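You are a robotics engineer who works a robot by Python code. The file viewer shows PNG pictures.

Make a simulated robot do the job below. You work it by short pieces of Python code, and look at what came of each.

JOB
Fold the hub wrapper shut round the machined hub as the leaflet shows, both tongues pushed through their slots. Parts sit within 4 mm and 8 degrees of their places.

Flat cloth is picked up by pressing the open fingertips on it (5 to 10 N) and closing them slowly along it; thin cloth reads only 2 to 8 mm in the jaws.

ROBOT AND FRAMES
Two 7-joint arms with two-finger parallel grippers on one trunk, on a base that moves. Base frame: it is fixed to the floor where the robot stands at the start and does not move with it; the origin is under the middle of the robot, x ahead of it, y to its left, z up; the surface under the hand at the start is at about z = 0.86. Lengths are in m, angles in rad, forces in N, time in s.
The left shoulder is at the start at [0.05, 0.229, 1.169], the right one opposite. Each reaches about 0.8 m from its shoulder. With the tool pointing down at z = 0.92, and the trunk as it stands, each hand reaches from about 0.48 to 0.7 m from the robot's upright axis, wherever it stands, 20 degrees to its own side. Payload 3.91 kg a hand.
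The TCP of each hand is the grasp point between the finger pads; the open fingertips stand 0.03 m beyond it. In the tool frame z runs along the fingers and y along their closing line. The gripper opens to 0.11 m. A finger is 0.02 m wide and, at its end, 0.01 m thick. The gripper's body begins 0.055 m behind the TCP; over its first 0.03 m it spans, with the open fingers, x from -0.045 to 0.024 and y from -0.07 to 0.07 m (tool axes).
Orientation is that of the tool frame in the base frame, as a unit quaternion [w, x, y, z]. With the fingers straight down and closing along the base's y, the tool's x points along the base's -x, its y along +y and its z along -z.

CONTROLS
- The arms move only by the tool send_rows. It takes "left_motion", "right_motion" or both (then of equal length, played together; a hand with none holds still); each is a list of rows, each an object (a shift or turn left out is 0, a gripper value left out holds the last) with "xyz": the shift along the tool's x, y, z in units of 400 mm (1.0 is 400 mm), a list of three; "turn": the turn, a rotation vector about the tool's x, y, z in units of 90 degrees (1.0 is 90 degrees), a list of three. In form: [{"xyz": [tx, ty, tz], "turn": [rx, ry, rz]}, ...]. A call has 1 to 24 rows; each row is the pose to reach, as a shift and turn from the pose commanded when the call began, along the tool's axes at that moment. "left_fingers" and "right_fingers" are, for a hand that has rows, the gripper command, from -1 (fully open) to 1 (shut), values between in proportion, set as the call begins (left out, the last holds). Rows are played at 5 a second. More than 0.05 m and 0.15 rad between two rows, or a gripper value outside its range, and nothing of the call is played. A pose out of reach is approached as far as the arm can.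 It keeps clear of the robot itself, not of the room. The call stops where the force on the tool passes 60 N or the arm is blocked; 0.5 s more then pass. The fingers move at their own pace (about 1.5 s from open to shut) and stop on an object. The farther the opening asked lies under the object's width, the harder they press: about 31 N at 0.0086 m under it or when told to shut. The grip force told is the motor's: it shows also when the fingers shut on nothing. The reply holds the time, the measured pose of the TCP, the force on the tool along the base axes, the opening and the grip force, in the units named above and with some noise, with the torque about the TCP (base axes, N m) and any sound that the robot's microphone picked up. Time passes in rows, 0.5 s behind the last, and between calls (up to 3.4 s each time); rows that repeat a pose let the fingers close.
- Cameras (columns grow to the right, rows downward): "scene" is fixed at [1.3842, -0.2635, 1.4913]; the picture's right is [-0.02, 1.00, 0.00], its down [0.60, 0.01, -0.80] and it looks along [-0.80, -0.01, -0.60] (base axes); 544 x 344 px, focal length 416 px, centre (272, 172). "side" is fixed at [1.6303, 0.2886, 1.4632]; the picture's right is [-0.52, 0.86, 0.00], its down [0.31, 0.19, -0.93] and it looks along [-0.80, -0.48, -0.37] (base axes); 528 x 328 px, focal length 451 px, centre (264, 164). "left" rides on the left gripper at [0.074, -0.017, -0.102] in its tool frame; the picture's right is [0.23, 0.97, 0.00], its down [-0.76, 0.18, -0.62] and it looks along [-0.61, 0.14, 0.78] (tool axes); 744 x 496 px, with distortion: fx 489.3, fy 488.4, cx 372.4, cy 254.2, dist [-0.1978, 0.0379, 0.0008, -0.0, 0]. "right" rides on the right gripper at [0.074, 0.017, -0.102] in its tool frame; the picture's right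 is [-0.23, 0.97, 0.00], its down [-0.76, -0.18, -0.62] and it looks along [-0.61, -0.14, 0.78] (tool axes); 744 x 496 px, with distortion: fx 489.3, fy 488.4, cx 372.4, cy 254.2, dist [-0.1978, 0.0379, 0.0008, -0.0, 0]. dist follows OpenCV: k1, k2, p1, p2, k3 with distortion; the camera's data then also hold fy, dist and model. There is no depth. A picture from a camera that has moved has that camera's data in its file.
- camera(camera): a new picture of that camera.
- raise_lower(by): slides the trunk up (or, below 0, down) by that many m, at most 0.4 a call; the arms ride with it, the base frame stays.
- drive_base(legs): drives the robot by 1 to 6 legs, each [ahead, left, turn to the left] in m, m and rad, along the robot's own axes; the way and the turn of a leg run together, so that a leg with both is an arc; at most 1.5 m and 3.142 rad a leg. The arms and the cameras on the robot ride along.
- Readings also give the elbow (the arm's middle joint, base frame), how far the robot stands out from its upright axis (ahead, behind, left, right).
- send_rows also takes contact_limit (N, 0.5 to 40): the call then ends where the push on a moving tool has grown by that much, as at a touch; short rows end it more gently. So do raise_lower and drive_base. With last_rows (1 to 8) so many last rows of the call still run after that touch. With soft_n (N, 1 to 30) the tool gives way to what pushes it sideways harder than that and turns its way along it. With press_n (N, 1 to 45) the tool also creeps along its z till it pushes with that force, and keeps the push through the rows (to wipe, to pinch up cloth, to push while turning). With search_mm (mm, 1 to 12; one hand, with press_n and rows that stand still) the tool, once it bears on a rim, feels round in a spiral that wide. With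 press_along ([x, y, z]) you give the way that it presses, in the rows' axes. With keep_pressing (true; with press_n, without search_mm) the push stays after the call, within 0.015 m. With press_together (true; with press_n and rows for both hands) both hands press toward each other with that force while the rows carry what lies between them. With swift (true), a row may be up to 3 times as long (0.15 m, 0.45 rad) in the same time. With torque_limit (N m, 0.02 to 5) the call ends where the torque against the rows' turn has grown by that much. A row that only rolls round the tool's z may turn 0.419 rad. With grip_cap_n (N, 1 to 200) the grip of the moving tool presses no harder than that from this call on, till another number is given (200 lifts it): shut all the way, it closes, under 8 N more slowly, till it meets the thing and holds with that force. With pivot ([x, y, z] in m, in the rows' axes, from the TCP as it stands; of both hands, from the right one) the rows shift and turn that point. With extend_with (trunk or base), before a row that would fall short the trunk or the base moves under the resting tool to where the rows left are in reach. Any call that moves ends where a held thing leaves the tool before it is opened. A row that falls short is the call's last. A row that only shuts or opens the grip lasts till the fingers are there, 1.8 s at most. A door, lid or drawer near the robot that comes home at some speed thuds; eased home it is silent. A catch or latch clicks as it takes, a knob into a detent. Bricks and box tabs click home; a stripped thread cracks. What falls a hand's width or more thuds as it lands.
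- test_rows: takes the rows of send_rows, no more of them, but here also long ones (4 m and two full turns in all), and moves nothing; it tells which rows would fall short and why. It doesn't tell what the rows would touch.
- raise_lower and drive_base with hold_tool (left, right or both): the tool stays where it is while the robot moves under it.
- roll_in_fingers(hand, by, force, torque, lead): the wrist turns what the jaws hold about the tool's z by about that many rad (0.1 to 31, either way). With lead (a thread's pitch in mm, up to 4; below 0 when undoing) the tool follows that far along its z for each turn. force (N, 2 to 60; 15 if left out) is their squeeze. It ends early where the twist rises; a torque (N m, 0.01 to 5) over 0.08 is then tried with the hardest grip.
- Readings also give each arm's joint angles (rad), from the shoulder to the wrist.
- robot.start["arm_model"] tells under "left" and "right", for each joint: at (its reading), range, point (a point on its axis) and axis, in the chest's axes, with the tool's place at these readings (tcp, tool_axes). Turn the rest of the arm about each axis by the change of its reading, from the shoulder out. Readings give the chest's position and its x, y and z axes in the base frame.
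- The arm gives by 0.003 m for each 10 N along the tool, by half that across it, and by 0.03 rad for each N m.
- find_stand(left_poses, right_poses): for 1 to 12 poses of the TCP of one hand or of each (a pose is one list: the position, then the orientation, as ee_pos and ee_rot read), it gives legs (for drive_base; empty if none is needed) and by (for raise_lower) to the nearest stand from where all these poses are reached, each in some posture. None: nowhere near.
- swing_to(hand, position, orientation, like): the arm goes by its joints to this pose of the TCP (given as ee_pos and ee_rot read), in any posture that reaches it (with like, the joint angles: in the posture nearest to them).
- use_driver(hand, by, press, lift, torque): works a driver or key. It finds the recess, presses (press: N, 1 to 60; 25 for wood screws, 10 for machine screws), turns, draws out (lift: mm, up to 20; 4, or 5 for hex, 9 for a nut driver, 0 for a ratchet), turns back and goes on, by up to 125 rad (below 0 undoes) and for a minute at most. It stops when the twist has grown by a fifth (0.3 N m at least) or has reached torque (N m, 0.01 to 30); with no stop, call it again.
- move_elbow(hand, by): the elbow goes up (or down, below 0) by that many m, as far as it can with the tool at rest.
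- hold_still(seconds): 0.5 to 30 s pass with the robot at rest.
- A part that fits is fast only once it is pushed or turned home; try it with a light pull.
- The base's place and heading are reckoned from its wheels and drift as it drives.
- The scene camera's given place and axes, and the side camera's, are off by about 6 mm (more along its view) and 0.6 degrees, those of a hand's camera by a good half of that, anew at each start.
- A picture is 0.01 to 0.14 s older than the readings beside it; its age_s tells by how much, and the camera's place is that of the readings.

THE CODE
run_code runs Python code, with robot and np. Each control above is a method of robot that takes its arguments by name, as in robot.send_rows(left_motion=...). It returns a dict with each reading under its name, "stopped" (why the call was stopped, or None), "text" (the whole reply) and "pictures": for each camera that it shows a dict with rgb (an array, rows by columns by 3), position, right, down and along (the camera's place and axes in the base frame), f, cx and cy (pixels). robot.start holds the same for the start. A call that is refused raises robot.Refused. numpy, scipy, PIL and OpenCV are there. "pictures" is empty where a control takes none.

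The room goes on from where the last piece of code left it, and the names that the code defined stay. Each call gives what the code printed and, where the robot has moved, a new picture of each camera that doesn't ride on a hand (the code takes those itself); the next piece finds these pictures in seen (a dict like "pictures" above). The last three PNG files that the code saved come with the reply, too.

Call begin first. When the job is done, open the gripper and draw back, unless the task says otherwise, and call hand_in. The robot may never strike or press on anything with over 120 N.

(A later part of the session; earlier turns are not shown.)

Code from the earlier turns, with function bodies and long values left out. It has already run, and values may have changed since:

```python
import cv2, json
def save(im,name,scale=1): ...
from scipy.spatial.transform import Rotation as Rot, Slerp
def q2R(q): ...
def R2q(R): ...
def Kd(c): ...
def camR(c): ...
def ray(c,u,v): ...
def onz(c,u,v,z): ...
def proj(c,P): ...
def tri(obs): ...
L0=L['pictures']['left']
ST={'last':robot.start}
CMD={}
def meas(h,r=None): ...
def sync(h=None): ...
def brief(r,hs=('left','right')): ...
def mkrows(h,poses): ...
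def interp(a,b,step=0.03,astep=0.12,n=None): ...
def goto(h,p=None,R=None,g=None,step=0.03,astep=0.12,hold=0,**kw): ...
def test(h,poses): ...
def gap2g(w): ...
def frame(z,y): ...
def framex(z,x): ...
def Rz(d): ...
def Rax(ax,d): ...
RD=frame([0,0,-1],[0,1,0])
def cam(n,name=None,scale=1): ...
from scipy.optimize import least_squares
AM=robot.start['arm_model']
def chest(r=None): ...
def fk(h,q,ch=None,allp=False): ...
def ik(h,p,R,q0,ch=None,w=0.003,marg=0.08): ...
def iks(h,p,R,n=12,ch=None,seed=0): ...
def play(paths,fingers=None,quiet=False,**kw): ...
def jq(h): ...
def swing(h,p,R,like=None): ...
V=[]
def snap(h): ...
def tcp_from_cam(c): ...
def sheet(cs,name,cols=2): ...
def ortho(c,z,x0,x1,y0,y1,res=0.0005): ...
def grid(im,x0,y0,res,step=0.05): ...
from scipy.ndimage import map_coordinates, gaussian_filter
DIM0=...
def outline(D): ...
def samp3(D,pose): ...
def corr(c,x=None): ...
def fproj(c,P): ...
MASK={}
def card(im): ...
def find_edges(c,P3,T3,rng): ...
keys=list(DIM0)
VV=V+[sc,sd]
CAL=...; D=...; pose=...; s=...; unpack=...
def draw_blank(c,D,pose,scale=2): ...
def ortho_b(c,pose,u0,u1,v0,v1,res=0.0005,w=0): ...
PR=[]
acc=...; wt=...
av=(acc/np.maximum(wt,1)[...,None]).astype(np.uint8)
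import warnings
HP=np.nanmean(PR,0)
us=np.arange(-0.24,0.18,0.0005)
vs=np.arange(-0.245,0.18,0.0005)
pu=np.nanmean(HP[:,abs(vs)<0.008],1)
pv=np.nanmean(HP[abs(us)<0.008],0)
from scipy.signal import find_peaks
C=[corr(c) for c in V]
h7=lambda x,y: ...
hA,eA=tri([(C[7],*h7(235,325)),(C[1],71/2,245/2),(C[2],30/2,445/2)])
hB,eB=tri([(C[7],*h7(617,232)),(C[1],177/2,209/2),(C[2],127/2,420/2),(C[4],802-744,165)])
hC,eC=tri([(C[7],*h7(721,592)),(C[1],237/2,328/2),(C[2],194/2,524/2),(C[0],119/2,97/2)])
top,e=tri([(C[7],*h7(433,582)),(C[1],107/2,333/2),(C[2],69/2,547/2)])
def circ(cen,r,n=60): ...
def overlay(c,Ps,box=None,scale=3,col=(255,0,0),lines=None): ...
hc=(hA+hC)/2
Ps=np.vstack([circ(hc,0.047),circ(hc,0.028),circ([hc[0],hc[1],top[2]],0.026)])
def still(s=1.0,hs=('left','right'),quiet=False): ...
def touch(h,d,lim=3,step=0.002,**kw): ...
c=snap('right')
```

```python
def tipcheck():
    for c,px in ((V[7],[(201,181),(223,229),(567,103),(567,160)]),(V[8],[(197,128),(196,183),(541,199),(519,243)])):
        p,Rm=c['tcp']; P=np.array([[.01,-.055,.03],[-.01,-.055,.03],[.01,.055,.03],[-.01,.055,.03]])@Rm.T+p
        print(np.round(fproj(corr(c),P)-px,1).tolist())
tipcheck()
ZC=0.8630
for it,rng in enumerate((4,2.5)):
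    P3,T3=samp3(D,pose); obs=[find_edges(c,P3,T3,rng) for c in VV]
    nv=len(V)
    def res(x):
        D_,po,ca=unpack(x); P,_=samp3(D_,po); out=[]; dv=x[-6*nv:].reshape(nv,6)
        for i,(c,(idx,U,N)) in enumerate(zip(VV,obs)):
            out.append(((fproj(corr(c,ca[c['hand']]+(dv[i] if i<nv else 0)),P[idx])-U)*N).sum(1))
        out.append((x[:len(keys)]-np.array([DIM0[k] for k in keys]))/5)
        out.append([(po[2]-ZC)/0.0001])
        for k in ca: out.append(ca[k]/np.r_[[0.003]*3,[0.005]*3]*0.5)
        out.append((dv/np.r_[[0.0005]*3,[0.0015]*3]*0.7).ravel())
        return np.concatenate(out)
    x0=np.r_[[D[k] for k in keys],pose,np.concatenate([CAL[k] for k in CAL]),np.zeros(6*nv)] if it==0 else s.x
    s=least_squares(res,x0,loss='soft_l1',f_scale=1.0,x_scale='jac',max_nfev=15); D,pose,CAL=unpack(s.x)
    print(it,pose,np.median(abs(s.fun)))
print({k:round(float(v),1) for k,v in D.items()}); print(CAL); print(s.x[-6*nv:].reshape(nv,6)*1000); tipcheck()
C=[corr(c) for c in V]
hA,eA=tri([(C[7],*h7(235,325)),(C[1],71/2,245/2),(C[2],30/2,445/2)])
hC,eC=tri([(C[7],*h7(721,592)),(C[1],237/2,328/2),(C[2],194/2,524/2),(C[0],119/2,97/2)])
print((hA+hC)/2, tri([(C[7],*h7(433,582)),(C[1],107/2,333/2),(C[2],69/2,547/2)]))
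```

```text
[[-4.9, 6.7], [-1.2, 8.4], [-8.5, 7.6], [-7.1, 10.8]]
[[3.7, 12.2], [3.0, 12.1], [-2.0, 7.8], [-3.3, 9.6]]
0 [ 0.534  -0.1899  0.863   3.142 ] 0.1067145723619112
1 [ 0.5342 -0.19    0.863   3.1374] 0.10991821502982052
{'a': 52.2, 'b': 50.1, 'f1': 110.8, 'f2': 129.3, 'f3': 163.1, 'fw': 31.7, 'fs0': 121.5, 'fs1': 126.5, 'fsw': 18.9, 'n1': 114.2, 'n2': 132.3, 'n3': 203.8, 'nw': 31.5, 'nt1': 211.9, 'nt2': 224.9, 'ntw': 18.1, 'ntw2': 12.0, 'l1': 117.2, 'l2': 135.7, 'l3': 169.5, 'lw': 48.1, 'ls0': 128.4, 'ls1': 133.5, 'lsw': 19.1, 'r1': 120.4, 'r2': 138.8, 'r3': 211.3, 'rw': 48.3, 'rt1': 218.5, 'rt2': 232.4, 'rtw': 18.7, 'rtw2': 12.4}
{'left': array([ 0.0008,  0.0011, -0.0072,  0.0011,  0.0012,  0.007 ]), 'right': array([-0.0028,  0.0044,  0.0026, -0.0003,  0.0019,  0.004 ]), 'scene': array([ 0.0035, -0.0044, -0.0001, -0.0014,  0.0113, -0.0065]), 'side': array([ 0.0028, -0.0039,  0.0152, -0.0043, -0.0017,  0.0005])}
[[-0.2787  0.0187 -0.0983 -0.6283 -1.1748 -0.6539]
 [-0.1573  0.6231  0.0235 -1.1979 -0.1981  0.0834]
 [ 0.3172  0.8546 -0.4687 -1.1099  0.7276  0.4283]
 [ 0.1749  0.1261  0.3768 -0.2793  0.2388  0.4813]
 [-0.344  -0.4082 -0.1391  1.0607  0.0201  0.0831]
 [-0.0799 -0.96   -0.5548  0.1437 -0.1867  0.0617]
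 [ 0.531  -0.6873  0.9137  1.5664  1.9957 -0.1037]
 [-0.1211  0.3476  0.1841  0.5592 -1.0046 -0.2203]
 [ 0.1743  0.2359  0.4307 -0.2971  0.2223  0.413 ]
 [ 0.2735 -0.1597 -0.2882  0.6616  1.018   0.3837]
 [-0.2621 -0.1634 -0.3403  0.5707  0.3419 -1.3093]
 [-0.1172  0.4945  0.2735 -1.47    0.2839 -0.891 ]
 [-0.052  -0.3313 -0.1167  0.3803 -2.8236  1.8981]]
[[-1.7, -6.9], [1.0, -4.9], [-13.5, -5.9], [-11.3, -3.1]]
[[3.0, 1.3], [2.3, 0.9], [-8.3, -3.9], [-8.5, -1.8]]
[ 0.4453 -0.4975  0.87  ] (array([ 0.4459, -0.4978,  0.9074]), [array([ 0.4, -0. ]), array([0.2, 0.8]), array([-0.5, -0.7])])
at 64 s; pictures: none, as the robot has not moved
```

```python
TIPS=((V[7],[(201,181),(223,229),(567,103),(567,160)]),(V[8],[(197,128),(196,183),(541,199),(519,243)]))
def res2(x):
    out=[res(x[:-3])]; _,_,ca=unpack(x[:-3]); hw,hg,tz=x[-3:]
    for c,px in TIPS:
        p,Rm=c['tcp']; P=np.array([[hw,-hg,tz],[-hw,-hg,tz],[hw,hg,tz],[-hw,hg,tz]])@Rm.T+p
        out.append((fproj(corr(c,ca[c['hand']]),P)-px).ravel()*0.7)
    out.append([(hw-.01)/.001,(hg-.0565)/.002,(tz-.03)/.0005])
    return np.concatenate(out)
s2=least_squares(res2,np.r_[s.x,.01,.0565,.03],loss='soft_l1',f_scale=1.0,x_scale='jac',max_nfev=15); D,pose,CAL=unpack(s2.x[:-3])
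print(pose,s2.x[-3:],CAL,s2.fun[-19:]); print({k:round(float(v),1) for k,v in D.items()})
C=[corr(c) for c in V]
hA,eA=tri([(C[7],*h7(235,325)),(C[1],71/2,245/2),(C[2],30/2,445/2)])
hC,eC=tri([(C[7],*h7(721,592)),(C[1],237/2,328/2),(C[2],194/2,524/2),(C[0],119/2,97/2)])
print((hA+hC)/2); HUB=((hA+hC)/2)[:2]
def fine(h,tol=0.0007,n=3,**kw):
    tp,tR=CMD[h]
    for i in range(n):
        p,Rm=meas(h); e=np.linalg.norm(p-tp); ea=np.linalg.norm(Rot.from_matrix(Rm.T@tR).as_rotvec())
        if e<tol and ea<0.008: break
        CMD[h]=(p,Rm); play({h:[(tp,tR)]*2},quiet=True,**kw)
    p,Rm=meas(h); CMD[h]=(tp,tR); print('  fine',h,p,'err mm',np.round((p-tp)*1000,1),'ang',np.round(np.degrees(Rot.from_matrix(Rm@tR.T).as_rotvec()),2))
Rh=Rz(-15)@RD
goto('right',[0.47,-0.33,1.0],Rh,g=-1)
goto('right',[HUB[0],HUB[1],0.97],Rh); fine('right'); print(jq('right'))
c=snap('right')
hubP=lambda xy,z0: np.vstack([circ([xy[0],xy[1],z0+0.009],0.0465),circ([xy[0],xy[1],z0+0.009],0.028),circ([xy[0],xy[1],z0+0.047],0.025)])
save(overlay(c,hubP(HUB,0.861),None,2),'a.png')
```

```text
[ 0.5332 -0.1911  0.863   3.1733] [0.0097 0.0573 0.0297] {'left': array([-0.0003,  0.0009, -0.0082,  0.0015,  0.0015,  0.0065]), 'right': array([-0.0046,  0.0033,  0.0018, -0.0005,  0.0024,  0.0035]), 'scene': array([ 0.0029, -0.0048, -0.0007, -0.0013,  0.0108, -0.0069]), 'side': array([ 0.0028, -0.0044,  0.0147, -0.0043, -0.0023,  0.0002])} [-1.3171 -0.3956  0.0412 -0.4292 -0.673  -0.7809  0.149  -0.4171  0.0108  1.802  -0.3048  0.2435 -0.2664 -0.2095 -0.1919 -0.0612 -0.2982  0.3797 -0.5696]
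{'a': 52.3, 'b': 50.2, 'f1': 110.9, 'f2': 129.5, 'f3': 163.3, 'fw': 31.7, 'fs0': 121.6, 'fs1': 126.6, 'fsw': 18.9, 'n1': 114.3, 'n2': 132.5, 'n3': 204.0, 'nw': 31.6, 'nt1': 212.2, 'nt2': 225.2, 'ntw': 18.2, 'ntw2': 12.0, 'l1': 117.3, 'l2': 135.8, 'l3': 169.7, 'lw': 48.2, 'ls0': 128.6, 'ls1': 133.7, 'lsw': 19.1, 'r1': 120.6, 'r2': 139.0, 'r3': 211.5, 'rw': 48.4, 'rt1': 218.8, 'rt2': 232.7, 'rtw': 18.8, 'rtw2': 12.4}
[ 0.4438 -0.4988  0.87  ]
t=65.7 stopped=None
  right p=[ 0.4698 -0.3305  0.9991] F=[-0.9  0.7  0.6] M=[0.03 0.05 0.01] gap=0.1098 g=0.1
t=67.3 stopped=None
  right p=[ 0.4435 -0.5005  0.9682] F=[0.4 0.5 0.8] M=[0.01 0.01 0.  ] gap=0.1098 g=0.1
  fine right [ 0.4434 -0.4978  0.9698] err mm [-0.4  1.  -0.2] ang [ 0.11 -0.01  0.18]
[ 1.478  1.326 -1.504  1.48  -1.588  1.545 -2.73 ]
at 69 s; pictures: scene, side, a.png
```

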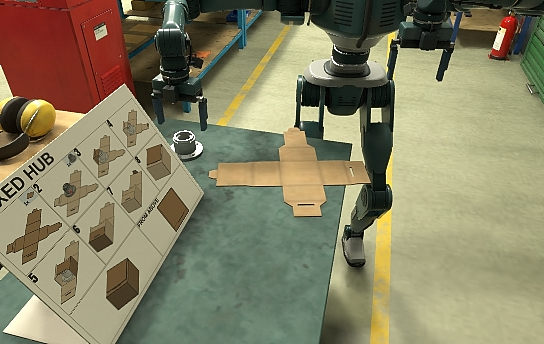

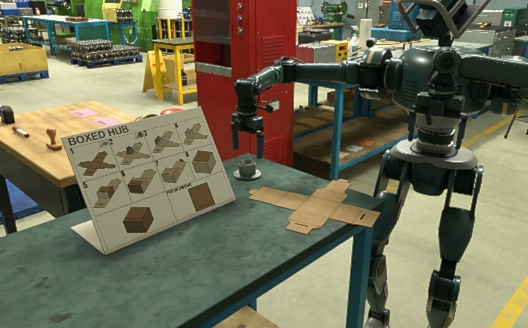

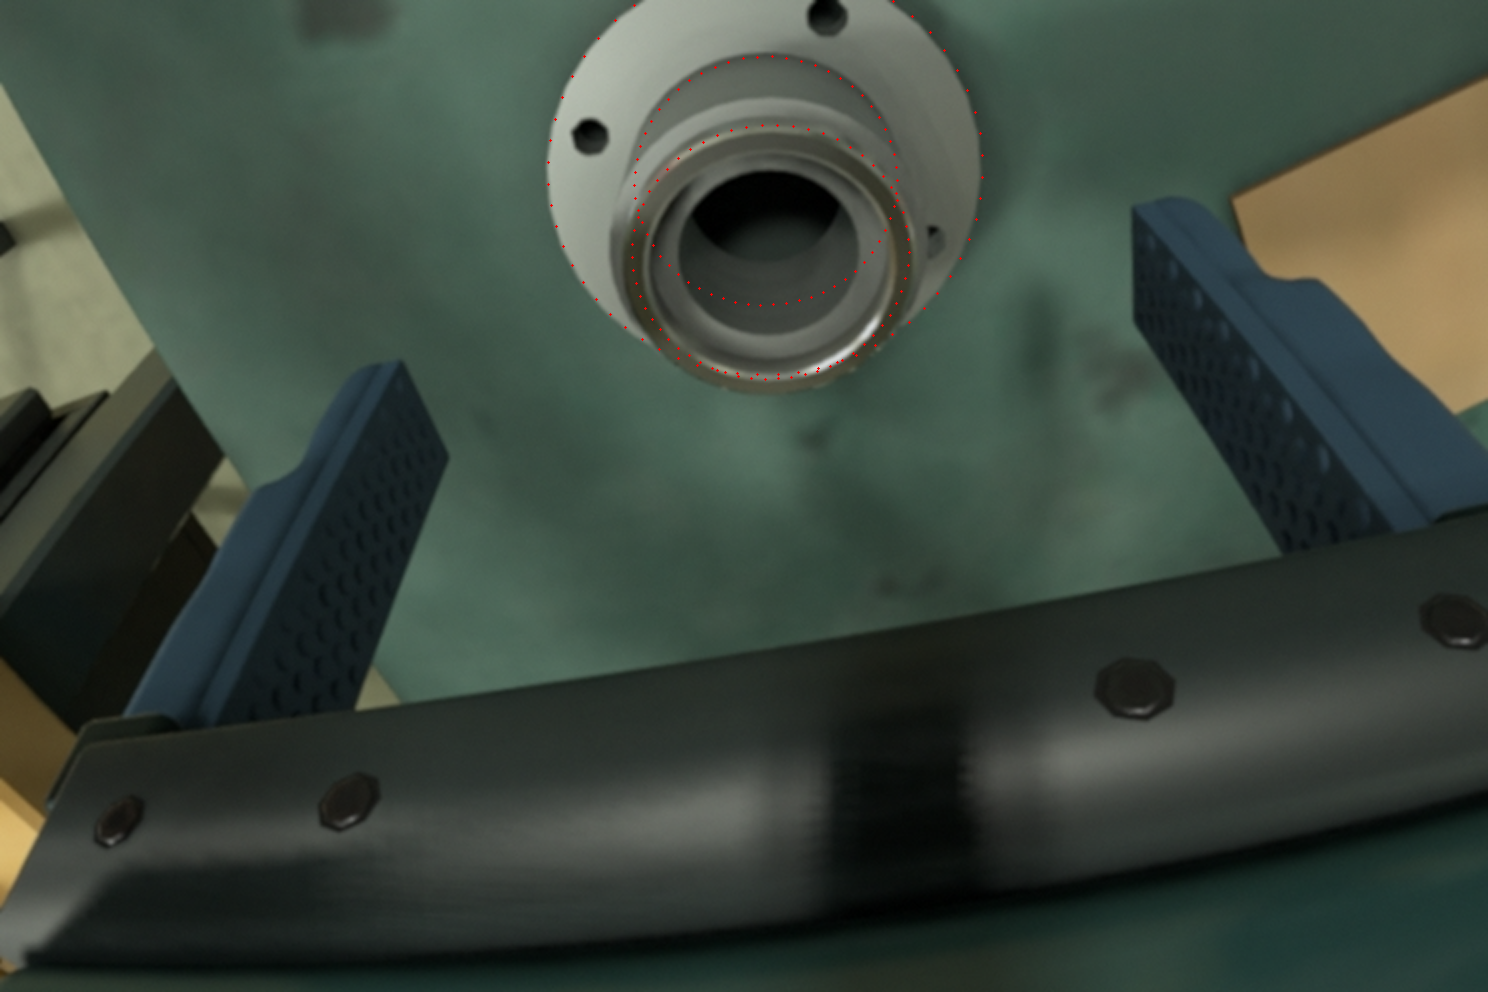

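```python
goto('right',[HUB[0],HUB[1],0.906],Rh,step=0.015); fine('right')
goto('right',g=1,hold=8)
g0=meas('right'); c=snap('right'); save(overlay(c,hubP(HUB,0.861),None,2),'a.png')
goto('right',[HUB[0],HUB[1],0.95],Rh,step=0.01); still(1,['right'])
```

```text
t=70.6 stopped=None
  right p=[ 0.4439 -0.4985  0.9059] F=[ 0.5 -0.6 -0.3] M=[-0.04 -0.02  0.02] gap=0.1098 g=0.1
  fine right [ 0.4439 -0.4985  0.9059] err mm [ 0.1  0.3 -0.1] ang [ 0.11 -0.01  0.18]
t=73.3 stopped=None
  right p=[ 0.4441 -0.4982  0.9057] F=[0.6 0.3 0.1] M=[ 0.03 -0.01  0.01] gap=0.0571 g=30.8
t=74.9 stopped=None
  right p=[ 0.4434 -0.4995  0.9497] F=[ 0.7 -0.4 -7.3] M=[0.03 0.01 0.  ] gap=0.0571 g=30.6
t=75.9 stopped=None
  right p=[ 0.4434 -0.4994  0.9495] F=[ 0.4  0.2 -8.7] M=[ 0.01  0.06 -0.04] gap=0.0571 g=31.1
at 76 s; pictures: scene, side, a.png
```

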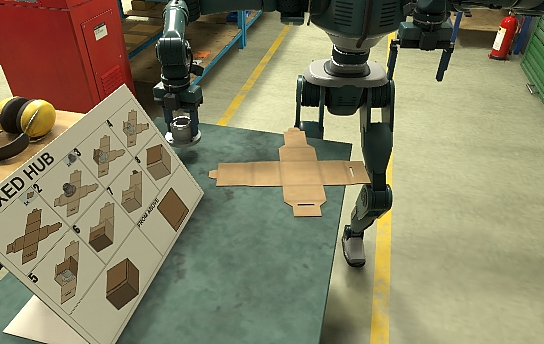

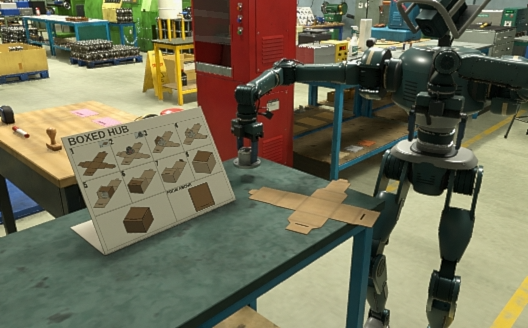

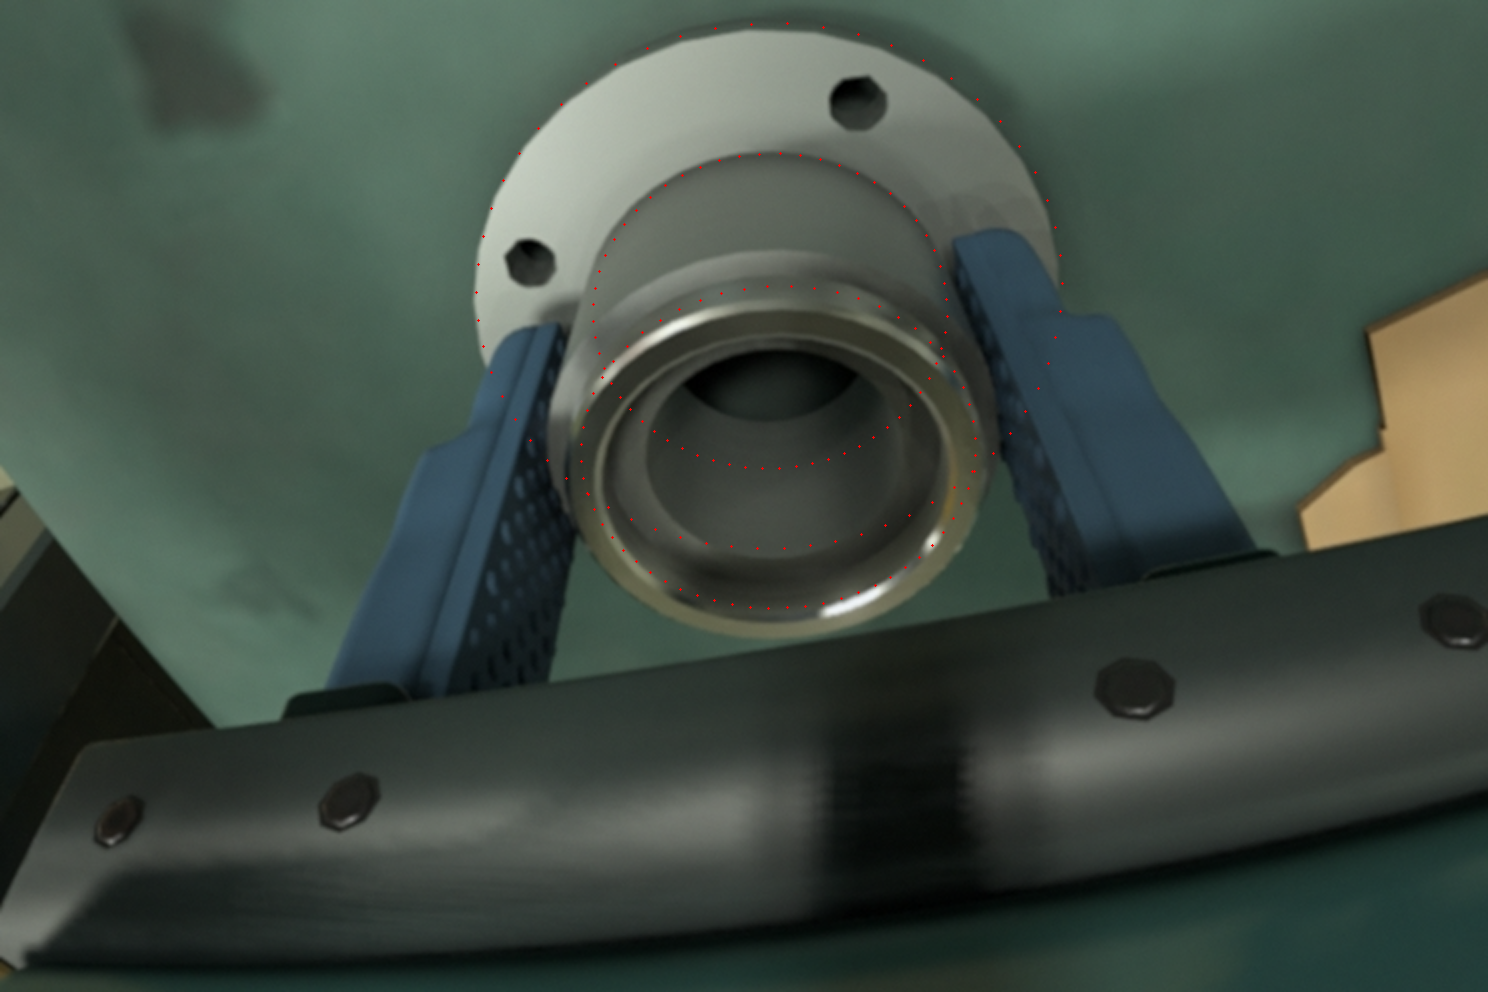

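```python
Rp=Rz(-10)@RD
goto('right',[pose[0],pose[1],0.95],Rp,step=0.02)
goto('right',[pose[0],pose[1]+0.0003,0.912],Rp,step=0.008,hold=2); fine('right')
c=snap('right'); P,_=samp3(D,pose)
save(overlay(c,np.vstack([P,hubP(pose[:2],0.867)]),None,2),'a.png')
```

```text
t=79.7 stopped=None
  right p=[ 0.5344 -0.1917  0.9503] F=[ 0.4  0.3 -8.5] M=[0.02 0.   0.02] gap=0.0571 g=30.7
t=81.3 stopped=None
  right p=[ 0.5319 -0.19    0.9131] F=[-0.1 -0.4 -7.4] M=[ 0.02 -0.01  0.02] gap=0.0571 g=31.1
  fine right [ 0.5351 -0.1908  0.9135] err mm [1.9 0.  1.5] ang [-0.34  0.03  0.13]
at 83 s; pictures: scene, side, a.png
```

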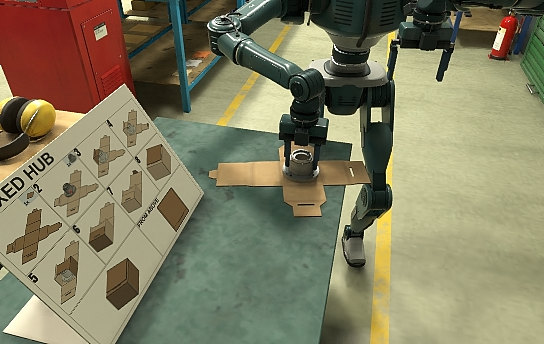

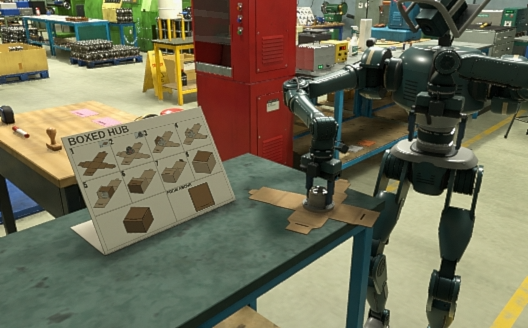

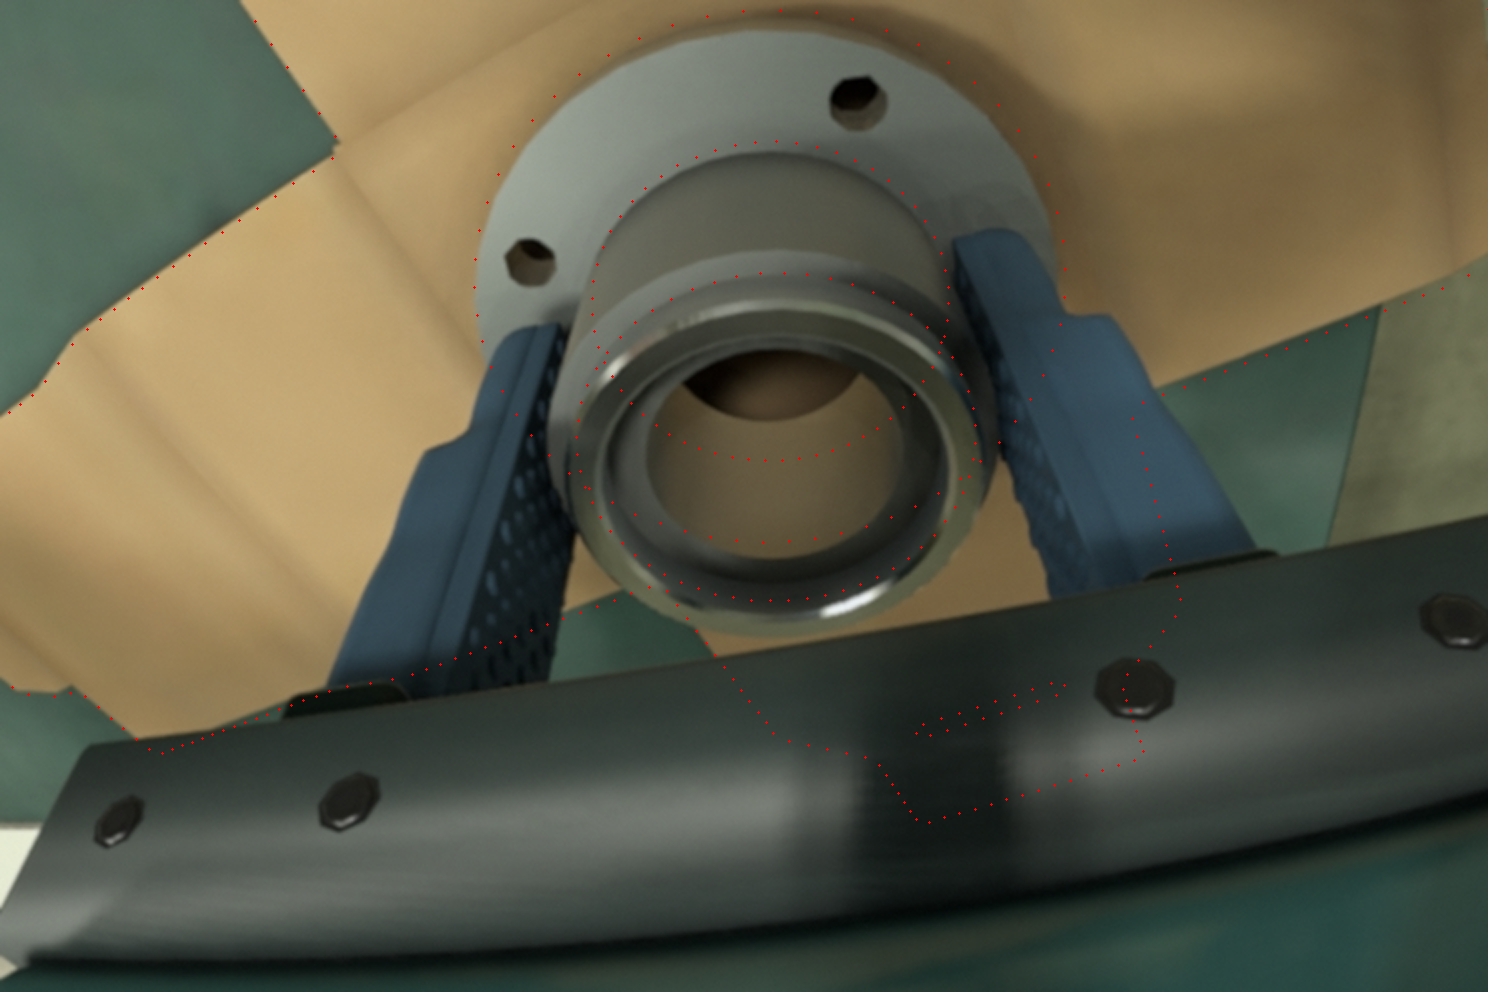

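```python
def fine(h,tol=0.0007,n=4,gain=0.5,axes=(1,1,1),**kw):
    tp,tR=CMD[h]; axes=np.array(axes)
    for i in range(n):
        p,Rm=meas(h); e=(tp-p)*axes; ea=Rot.from_matrix(tR@Rm.T).as_rotvec()
        if np.linalg.norm(e)<tol and np.linalg.norm(ea)<0.009: break
        if np.linalg.norm(ea)<0.009: ea=ea*0
        CMD[h]=(tp,tR); play({h:[(tp+gain*e,Rot.from_rotvec(gain*ea).as_matrix()@tR)]*2},quiet=True,**kw)
    p,Rm=meas(h); CMD[h]=(tp,tR); print('  fine',h,p,'err mm',np.round((p-tp)*1000,1),'ang',np.round(np.degrees(Rot.from_matrix(Rm@tR.T).as_rotvec()),2))
CMD['right']=(np.array([0.5327,-0.1910,0.9125]),Rp); fine('right')
for i in range(6):
    r=goto('right',CMD['right'][0]+[0,0,-0.0012],hold=3)
    if r['right_force'][2]>-2: break
```

```text
fine right [ 0.5328 -0.1916  0.9124] err mm [ 0.1 -0.6 -0.1] ang [-0.34  0.03  0.13]
t=84.2 stopped=None
  right p=[ 0.533  -0.1911  0.9095] F=[-0.4  0.2 -8.3] M=[-0.01  0.01 -0.01] gap=0.0571 g=31.0
t=85.1 stopped=None
  right p=[ 0.5332 -0.1908  0.9113] F=[-0.4  0.2 -7.7] M=[0.   0.02 0.01] gap=0.0571 g=30.5
t=86.0 stopped=None
  right p=[ 0.534  -0.1914  0.9104] F=[-0.5 -0.9 -7.7] M=[-0.01  0.    0.03] gap=0.0571 g=30.8
t=86.9 stopped=None
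  right p=[ 0.5336 -0.1915  0.9099] F=[ 1.8 -0.2 -4.9] M=[ 0.12  0.   -0.03] gap=0.0571 g=30.9
t=87.8 stopped=None
  right p=[ 0.5337 -0.1914  0.9099] F=[-0.7 -2.5 -1.6] M=[ 0.17  0.01 -0.02] gap=0.0571 g=30.7
at 88 s; pictures: scene, side
```

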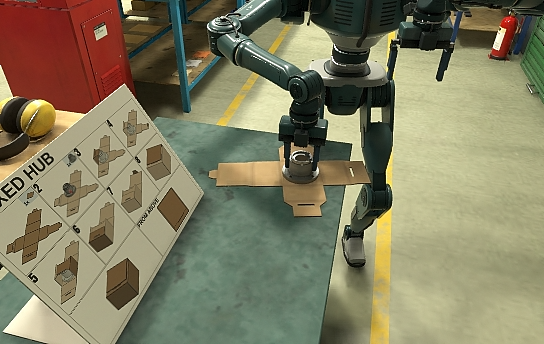

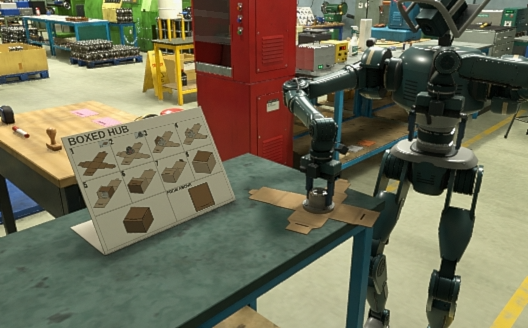

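```python
goto('right',CMD['right'][0]+[0,0,-0.0005],hold=2)
goto('right',g=gap2g(0.085),hold=5)
goto('right',[0.533,-0.191,0.99],Rp,g=-1,step=0.015)
goto('right',[0.49,-0.191,1.0],Rz(-13)@RD,hold=2)
c=snap('right'); cA=c; save(overlay(c,np.vstack([P,hubP(pose[:2],0.863)]),(100,0,650,350),2.5),'a.png')
goto('right',[0.535,-0.16,1.0],Rz(-85)@RD,hold=2)
c=snap('right'); cB=c; save(overlay(c,np.vstack([P,hubP(pose[:2],0.863)]),(100,0,650,350),2.5),'b.png'); print(jq('right'))
```

```text
t=88.5 stopped=None
  right p=[ 0.5337 -0.1913  0.9099] F=[-1.1 -2.4 -0.3] M=[ 0.21  0.02 -0.02] gap=0.0571 g=30.6
  !! right off by 0.0040 m 0.005 rad [ 0.001  -0.0003  0.0039]
t=91.2 stopped=None
  right p=[ 0.5332 -0.1917  0.9085] F=[-0.1  0.4  0.5] M=[ 0.01  0.01 -0.03] gap=0.0849 g=0.1
t=92.8 stopped=None
  right p=[ 0.5323 -0.1912  0.9888] F=[ 0.5 -0.3  0.6] M=[ 0.01 -0.03  0.03] gap=0.1100 g=0.1
t=93.7 stopped=None
  right p=[ 0.4895 -0.1914  0.9991] F=[0.1 0.2 0.1] M=[ 0.03  0.02 -0.04] gap=0.1100 g=0.1
t=96.4 stopped=None
  right p=[ 0.5357 -0.1595  0.9996] F=[0. 1. 0.] M=[ 0.01 -0.02  0.01] gap=0.1100 g=0.0
[ 1.515  0.543 -1.445  1.407 -1.635  1.662 -0.798]
at 96 s; pictures: scene, side, a.png, b.png
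```

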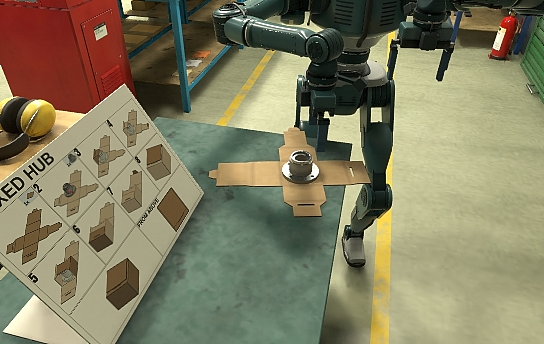

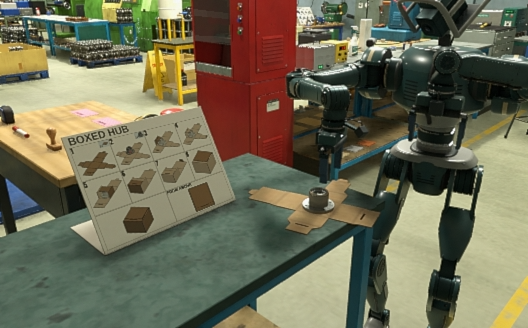

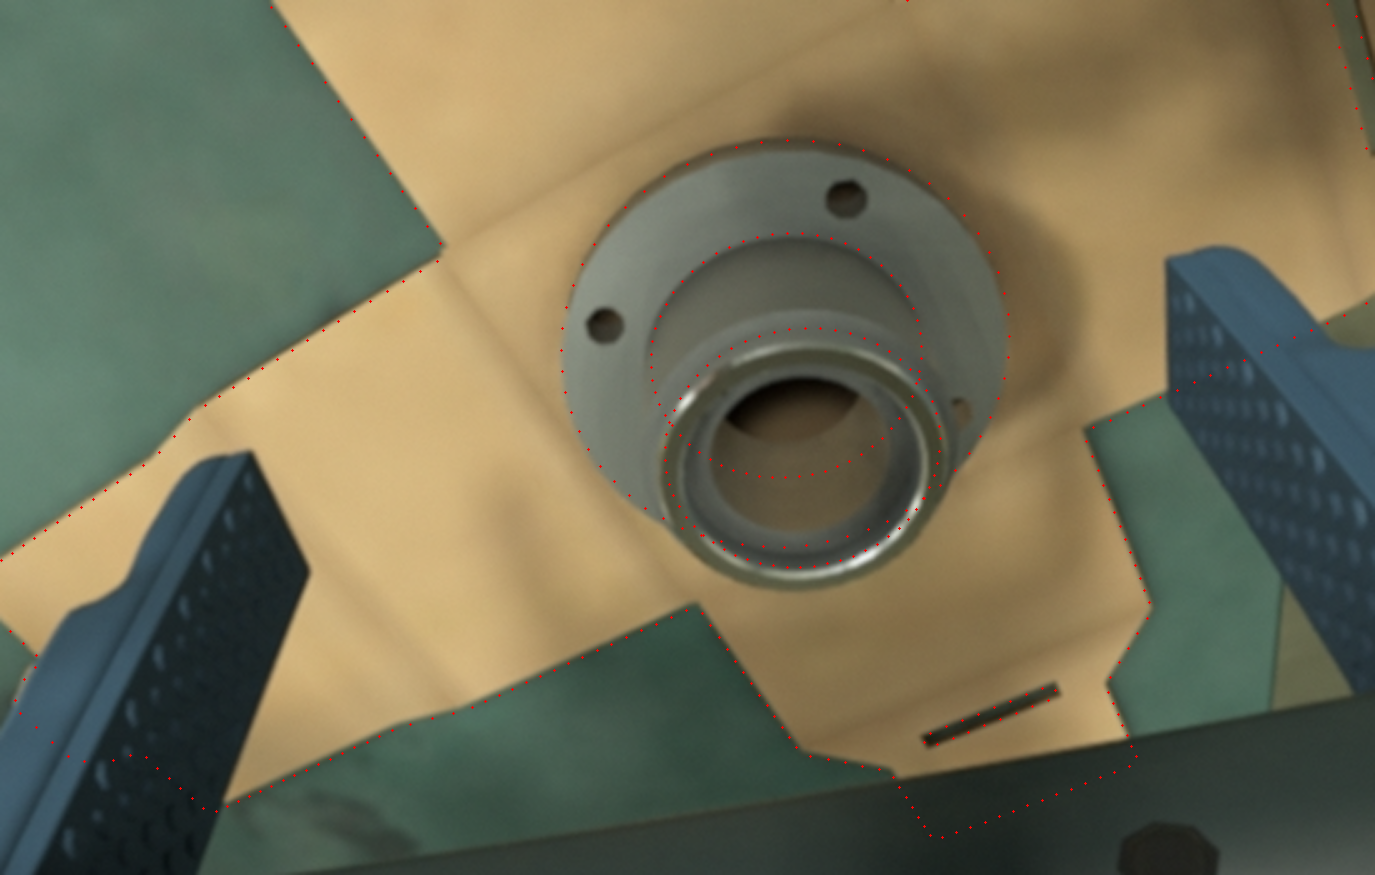

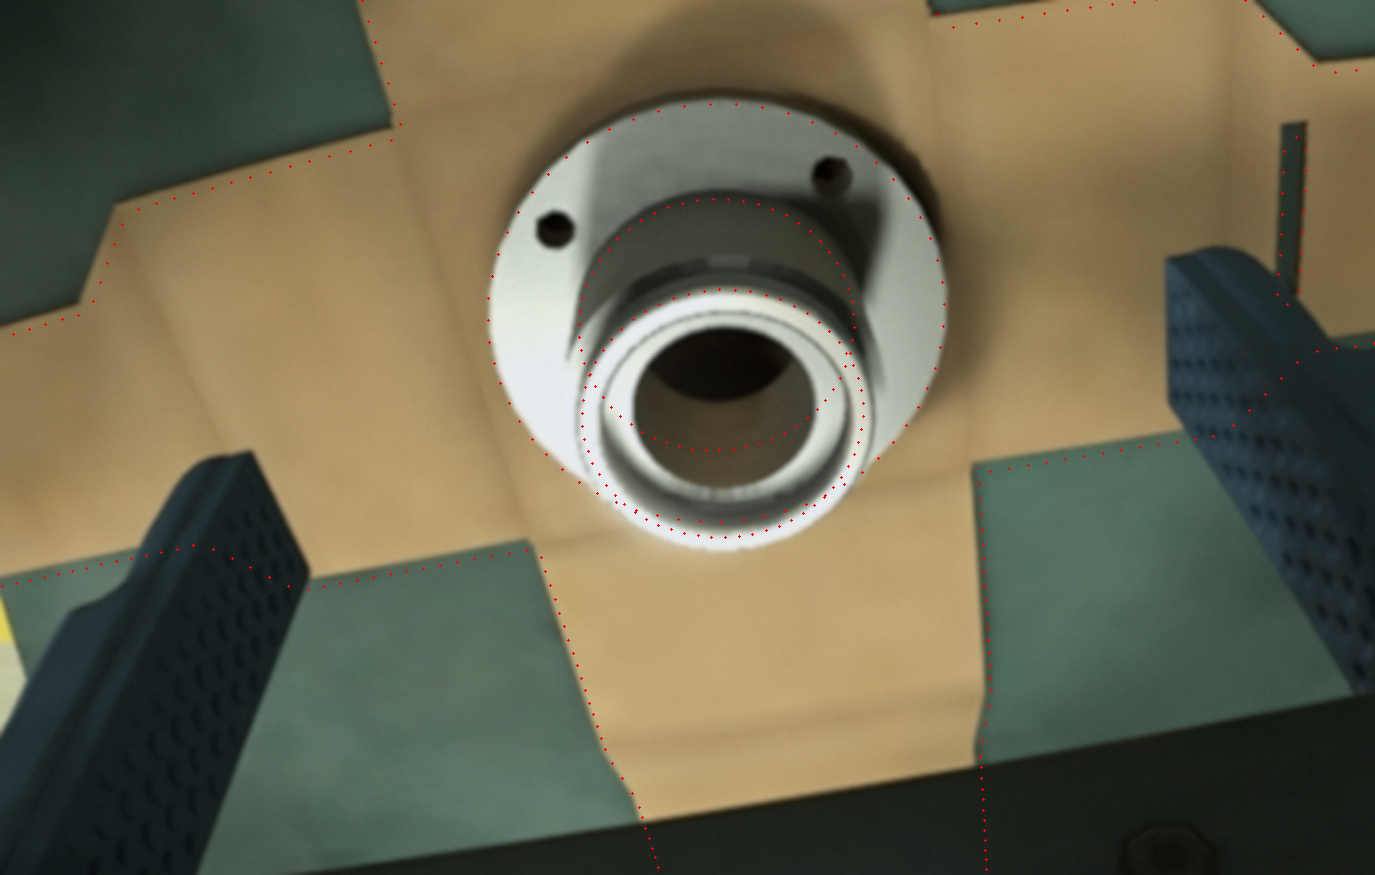

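```python
def B2W(u,v,w): return Rz(pose[3])@np.array([u,v,w])/1000+np.array([pose[0],pose[1],pose[2]-0.001])
def W2B(P): return (Rz(pose[3]).T@(np.array(P)-np.array([pose[0],pose[1],pose[2]-0.001])))*1000
ARMDIR={'far':0,'left':90,'near':180,'right':270}
def armR(arm): return Rz(pose[3]+ARMDIR[arm])    # x: outward, y: along the hinge, z: up
def A2W(arm,r,w,t=0): return armR(arm)@np.array([r,t,w])/1000+B2W(0,0,0)
def W2A(arm,P): return (armR(arm).T@(np.array(P)-B2W(0,0,0)))*1000
def toolR(arm,lean,camout=False):
    # lean>0: hand over the box, tool points outward; lean<0: hand outside
    a=np.radians(lean); z=np.array([np.sin(a),0,-np.cos(a)]); x=np.array([-np.cos(a),0,-np.sin(a)])*(-1 if camout else 1)
    return armR(arm)@framex(z,x)
def tipPose(arm,r,w,lean,t=0,camout=False,depth=0):
    R=toolR(arm,lean,camout); return A2W(arm,r,w,t)-R[:,2]*(0.03-depth/1000),R
def margin(h,q): rg=np.array(AM[h]['range']); return min((q-rg[:,0]).min(),(rg[:,1]-q).min())
def evalstand(h,poses,xy,hd,dz,q0):
    ch=(np.array([xy[0],xy[1],1.169+dz]),Rz(hd)); out=[]
    for p,R in poses:
        q,e,ea=ik(h,p,R,np.array(q0),ch,marg=0.05); out.append('%.2f'%margin(h,q) if e<0.001 and ea<0.01 else 'X')
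    return out,q
PF=[tipPose('far',*a) for a in ((146,0,0),(118,66,45),(118,66,-50),(52,94,-60),(52,94,30),(17,59,40),(17,59,-45))]
PN=[tipPose('near',*a) for a in ((214,0,0),(214,0,-45),(200,15,45),(160,90,-50),(52,130,-60),(52,130,30),(0,65,-45),(0,65,40))]
for d in (0.46,0.52):
  for dz in (0,0.1):
    xy=B2W(0,d*1000,0)[:2]; hd=pose[3]-90
    print(d,dz,xy,evalstand('left',PF,xy,hd,dz,[1.6,0.5,-1.5,1.5,-1.4,1.5,-0.4]),evalstand('right',PN,xy,hd,dz,[1.6,0.5,-1.5,1.5,-1.4,1.5,-0.6]))
```

```text
0.46 0 [0.5078 0.2682] (['0.62', '0.05', '0.78', '0.77', '0.13', '0.05', '0.77'], array([ 1.1978,  0.7068, -1.371 ,  1.7397, -1.3633,  0.9315, -0.7322])) (['0.62', '0.94', '0.13', '0.79', '0.74', '0.08', '0.78', '0.05'], array([ 1.6026, -0.2816, -1.913 ,  0.9774, -1.5821,  1.9571, -0.3628]))
0.46 0.1 [0.5078 0.2682] (['0.78', '0.16', '0.94', '0.93', '0.26', '0.11', '0.93'], array([ 1.027 ,  0.6476, -1.4221,  1.587 , -1.3994,  0.8115, -0.9178])) (['0.79', '1.02', '0.27', '0.93', '0.86', '0.21', '0.93', '0.05'], array([ 1.3685, -0.3485, -1.9848,  0.7832, -1.7367,  1.8381, -0.4042]))
0.52 0 [0.5045 0.3281] (['0.62', '0.08', '0.88', '0.96', '0.15', '0.05', '0.97'], array([ 1.2073,  0.5777, -1.3122,  1.4545, -1.2916,  1.0328, -0.8974])) (['0.62', '0.82', '0.18', '0.81', '0.94', '0.10', '0.94', 'X'], array([ 1.5022, -0.3514, -1.7819,  0.6405, -1.8568,  1.9571, -0.6351]))
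0.52 0.1 [0.5045 0.3281] (['0.80', '0.22', '0.95', '0.99', '0.29', 'X', '0.91'], array([ 1.044 ,  0.51  , -1.3378,  1.2933, -1.312 ,  0.934 , -1.0909])) (['0.81', '0.86', '0.33', '0.89', '1.00', '0.24', '0.88', 'X'], array([ 1.2227, -0.3514, -1.5709,  0.5684, -2.2668,  1.8655, -0.6556]))
at 96 s; pictures: none, as the robot has not moved
```

```python
goto('right',[0.42,-0.22,1.08],Rz(-85)@RD)
r=robot.raise_lower(by=0.08); ST['last']=r; sync(); brief(r)
Rl=framex([0.3,0.7,-0.6],[-0.4,-0.9,0]); 
goto('left',[0.40,0.30,1.18],Rz(60)@RD); goto('left',[0.40,0.32,1.18],Rl); c=snap('left'); save(np.ascontiguousarray(c['rgb'][::-1,::-1]),'a.png',1.5); lk=c
goto('left',[0.40,0.22,1.16],Rz(90)@RD); print(ST['last']['text'])
```

```text
t=98.1 stopped=None
  right p=[ 0.4194 -0.2189  1.0798] F=[-0.5 -0.1 -0.3] M=[0.04 0.02 0.01] gap=0.1100 g=0.1
t=99.6 stopped=None
  left p=[0.423  0.0806 1.1792] F=[ 0.1 -0.1  0.4] M=[-0.03  0.    0.  ] gap=0.1100 g=0.0
  right p=[ 0.4189 -0.2185  1.1589] F=[-0.1 -0.1  0. ] M=[ 0.02  0.01 -0.02] gap=0.1100 g=0.0
t=101.9 stopped=None
  left p=[0.3963 0.3003 1.1816] F=[-1.3 -0.3  0.3] M=[-0.02  0.   -0.02] gap=0.1100 g=0.0
  !! left off by 0.0040 m 0.004 rad [-0.0037  0.0003  0.0016]
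t=104.0 stopped=None
  left p=[0.3979 0.3206 1.1805] F=[ 0.1 -0.5 -0.1] M=[0.01 0.   0.01] gap=0.1100 g=0.1
t=106.2 stopped=None
  left p=[0.398  0.2189 1.1604] F=[-0.2  0.1 -0.2] M=[0.01 0.   0.  ] gap=0.1100 g=0.1
time_s: 106.2
left_ee_pos: [0.398, 0.2189, 1.1604]
left_ee_rot: [-0.001, -0.706, 0.708, 0.002]
left_force: [-0.2, 0.1, -0.2]
left_moment: [0.01, 0.0, 0.0]
left_finger_gap: 0.11
left_grip_force: 0.1
left_joint angles: [2.094, 0.93, -1.888, 2.009, -1.244, 1.548, -0.548]
left_elbow: [0.2301, 0.4664, 1.3517]
right_ee_pos: [0.4184, -0.2192, 1.1594]
right_ee_rot: [0.001, 0.676, 0.737, -0.001]
right_force: [0.1, 0.0, 0.6]
right_moment: [0.01, 0.0, 0.0]
right_finger_gap: 0.11
right_grip_force: 0.1
right_joint angles: [1.646, 0.904, -1.36, 1.927, -1.433, 1.808, -0.614]
right_elbow: [0.262, -0.4613, 1.2742]
left joints allow a turn about the tool's z of: [2.443, -3.665]
trunk travel left (down, up): [-0.477, 0.026]
robot x, y, heading: [-0.0032, 0.0033, -0.004]
stands out: [0.49, 0.295, 0.533, 0.526]
chest position: [0.0001, 0.0006, 1.2571]
chest axes: [[1.0, 0.0, 0.0], [0.0, 1.0, 0.0], [0.0, 0.0, 1.0]]
at 106 s; pictures: scene, side, a.png
```

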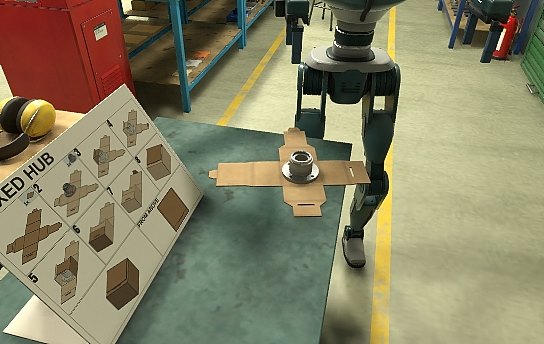

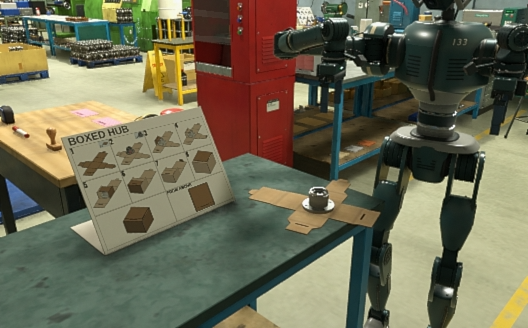

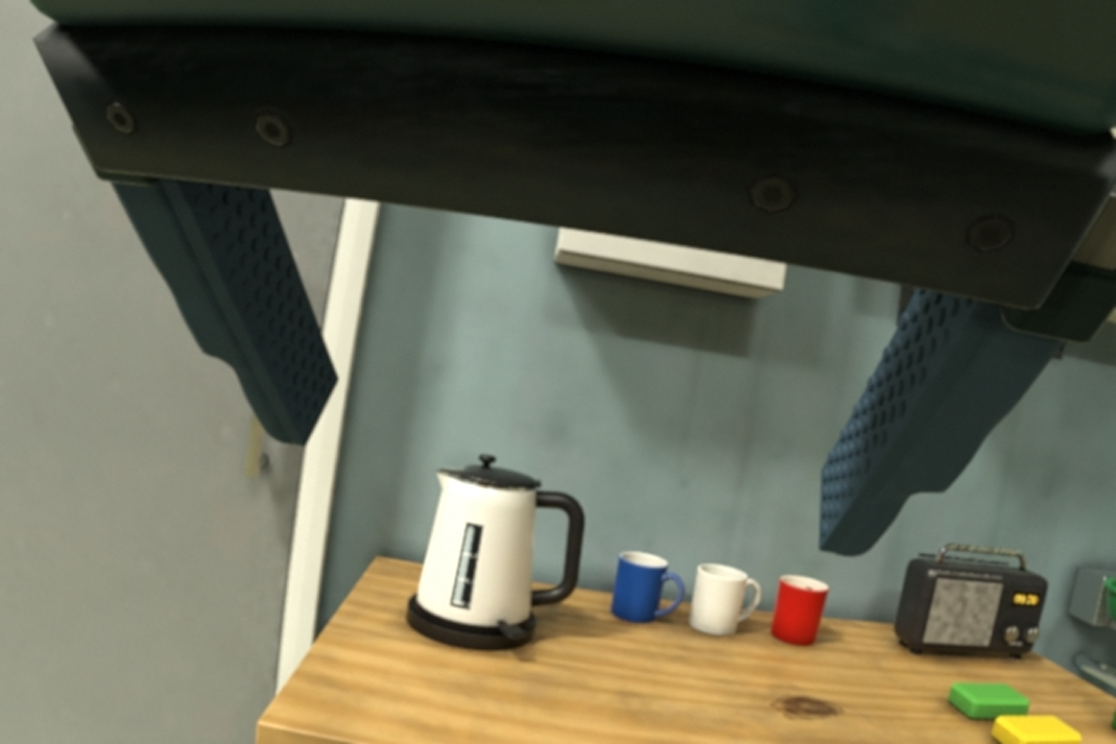

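```python
print(onz(corr(lk),743-258/1.5,495-722/1.5,0.9))
def drive(legs,**kw):
    r=robot.drive_base(legs=[[float(x) for x in l] for l in legs],**kw); ST['last']=r; sync(); print(r['stopped'],r['robot x, y, heading'],r['stands out'],r['chest position']); return r
def leg_to(x,y):
    X,Y,H=ST['last']['robot x, y, heading']; d=np.array([x-X,y-Y]); return [d@[np.cos(H),np.sin(H)],d@[-np.sin(H),np.cos(H)],0]
drive([[0,0.33,0]])
drive([[0,0,np.radians(pose[3]-90)-ST['last']['robot x, y, heading'][2]]])
drive([leg_to(0.505,0.335)])
```

```text
[0.3266 0.6845 0.9   ]
None [0.0013, 0.3283, 0.009] [0.49, 0.295, 0.534, 0.525] [0.0004, 0.3265, 1.2582]
None [-0.0014, 0.3272, -1.502] [0.49, 0.295, 0.533, 0.526] [0.0002, 0.3263, 1.2582]
None [0.5005, 0.3295, -1.502] [0.491, 0.295, 0.533, 0.526] [0.4998, 0.331, 1.2565]
at 118 s; pictures: scene, side
```

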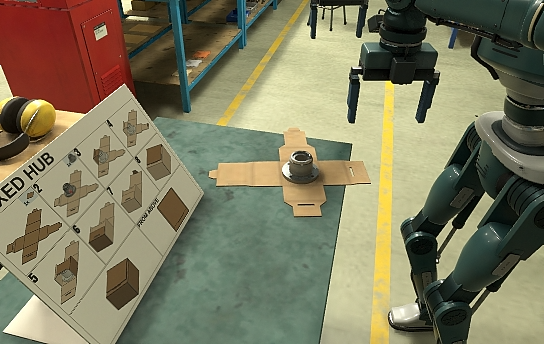

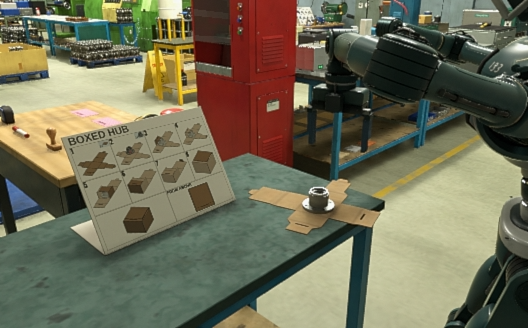

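```python
drive([leg_to(0.507,0.278)])
print(ST['last']['text'])
pl=tipPose('far',200,150,-10); pr=tipPose('near',200,150,-10)
goto('left',*tipPose('far',170,150,0),hold=2); goto('right',*tipPose('near',190,150,0),hold=2)
cl=snap('left'); cr=snap('right')
def fit_pose(cs,po,sel=None,rngs=(14,8,4,2.5),freez=False):
    po=np.array(po)
    for rng in rngs:
        P3,T3=samp3(D,po); ob=[find_edges(c,P3,T3,rng) for c in cs]
        if sel is not None: ob=[(i[sel[i]],U[sel[i]],N[sel[i]]) for i,U,N in ob]
        z0=po[2]
        def f(x):
            P,_=samp3(D,x); return np.concatenate([((fproj(corr(c),P[i])-U)*N).sum(1) for c,(i,U,N) in zip(cs,ob) if len(i)]+[[(x[2]-z0)/(1 if freez else 1e-6)]])
        s=least_squares(f,po,loss='soft_l1',f_scale=0.7,x_scale=[.001,.001,.001,.3]); po=s.x
    print('fit',po,'med',np.median(abs(s.fun)).round(2),[len(o[0]) for o in ob]); return po
pose0=pose.copy()
pL=fit_pose([cl],pose); pR=fit_pose([cr],pose)
save(overlay(cl,samp3(D,pL)[0],None,1.5),'a.png');save(overlay(cr,samp3(D,pR)[0],None,1.5),'b.png')
```

```text
None [0.5085, 0.2819, -1.506] [0.49, 0.295, 0.533, 0.526] [0.5068, 0.2815, 1.2564]
time_s: 119.9
left_ee_pos: [0.7529, -0.1022, 1.162]
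left_ee_rot: [0.001, -0.031, 1.0, 0.001]
left_force: [-0.3, -0.2, -0.2]
left_moment: [0.01, 0.0, 0.0]
left_finger_gap: 0.11
left_grip_force: 0.1
left_joint angles: [2.096, 0.93, -1.888, 2.009, -1.246, 1.548, -0.55]
left_elbow: [0.9872, 0.0864, 1.3543]
right_ee_pos: [0.3172, -0.1518, 1.16]
right_ee_rot: [0.001, 0.997, 0.077, -0.002]
right_force: [-0.1, 0.3, -1.3]
right_moment: [-0.03, -0.01, -0.01]
right_finger_gap: 0.11
right_grip_force: 0.0
right_joint angles: [1.646, 0.904, -1.36, 1.927, -1.433, 1.808, -0.614]
right_elbow: [0.0663, -0.0079, 1.2783]
trunk travel left (down, up): [-0.477, 0.026]
robot x, y, heading: [0.5085, 0.2819, -1.506]
stands out: [0.49, 0.295, 0.533, 0.526]
chest position: [0.5068, 0.2815, 1.2564]
chest axes: [[0.0666, -0.9978, 0.0004], [0.9978, 0.0666, 0.0], [-0.0001, 0.0004, 1.0]]
t=121.6 stopped=None
  left p=[ 0.7039 -0.1827  1.0394] F=[ 0.5  0.2 -0.4] M=[-0.01 -0.01  0.05] gap=0.1100 g=0.0
t=123.1 stopped=None
  right p=[ 0.3425 -0.2024  1.0424] F=[ 0.4  0.2 -0.4] M=[0.   0.   0.03] gap=0.1100 g=0.1
fit [ 0.5332 -0.1911  0.863   3.1733] med 0.0 [0]
fit [ 0.6029 -0.1711  0.863   7.3383] med 0.0 [0]
at 123 s; pictures: scene, side, a.png, b.png
```

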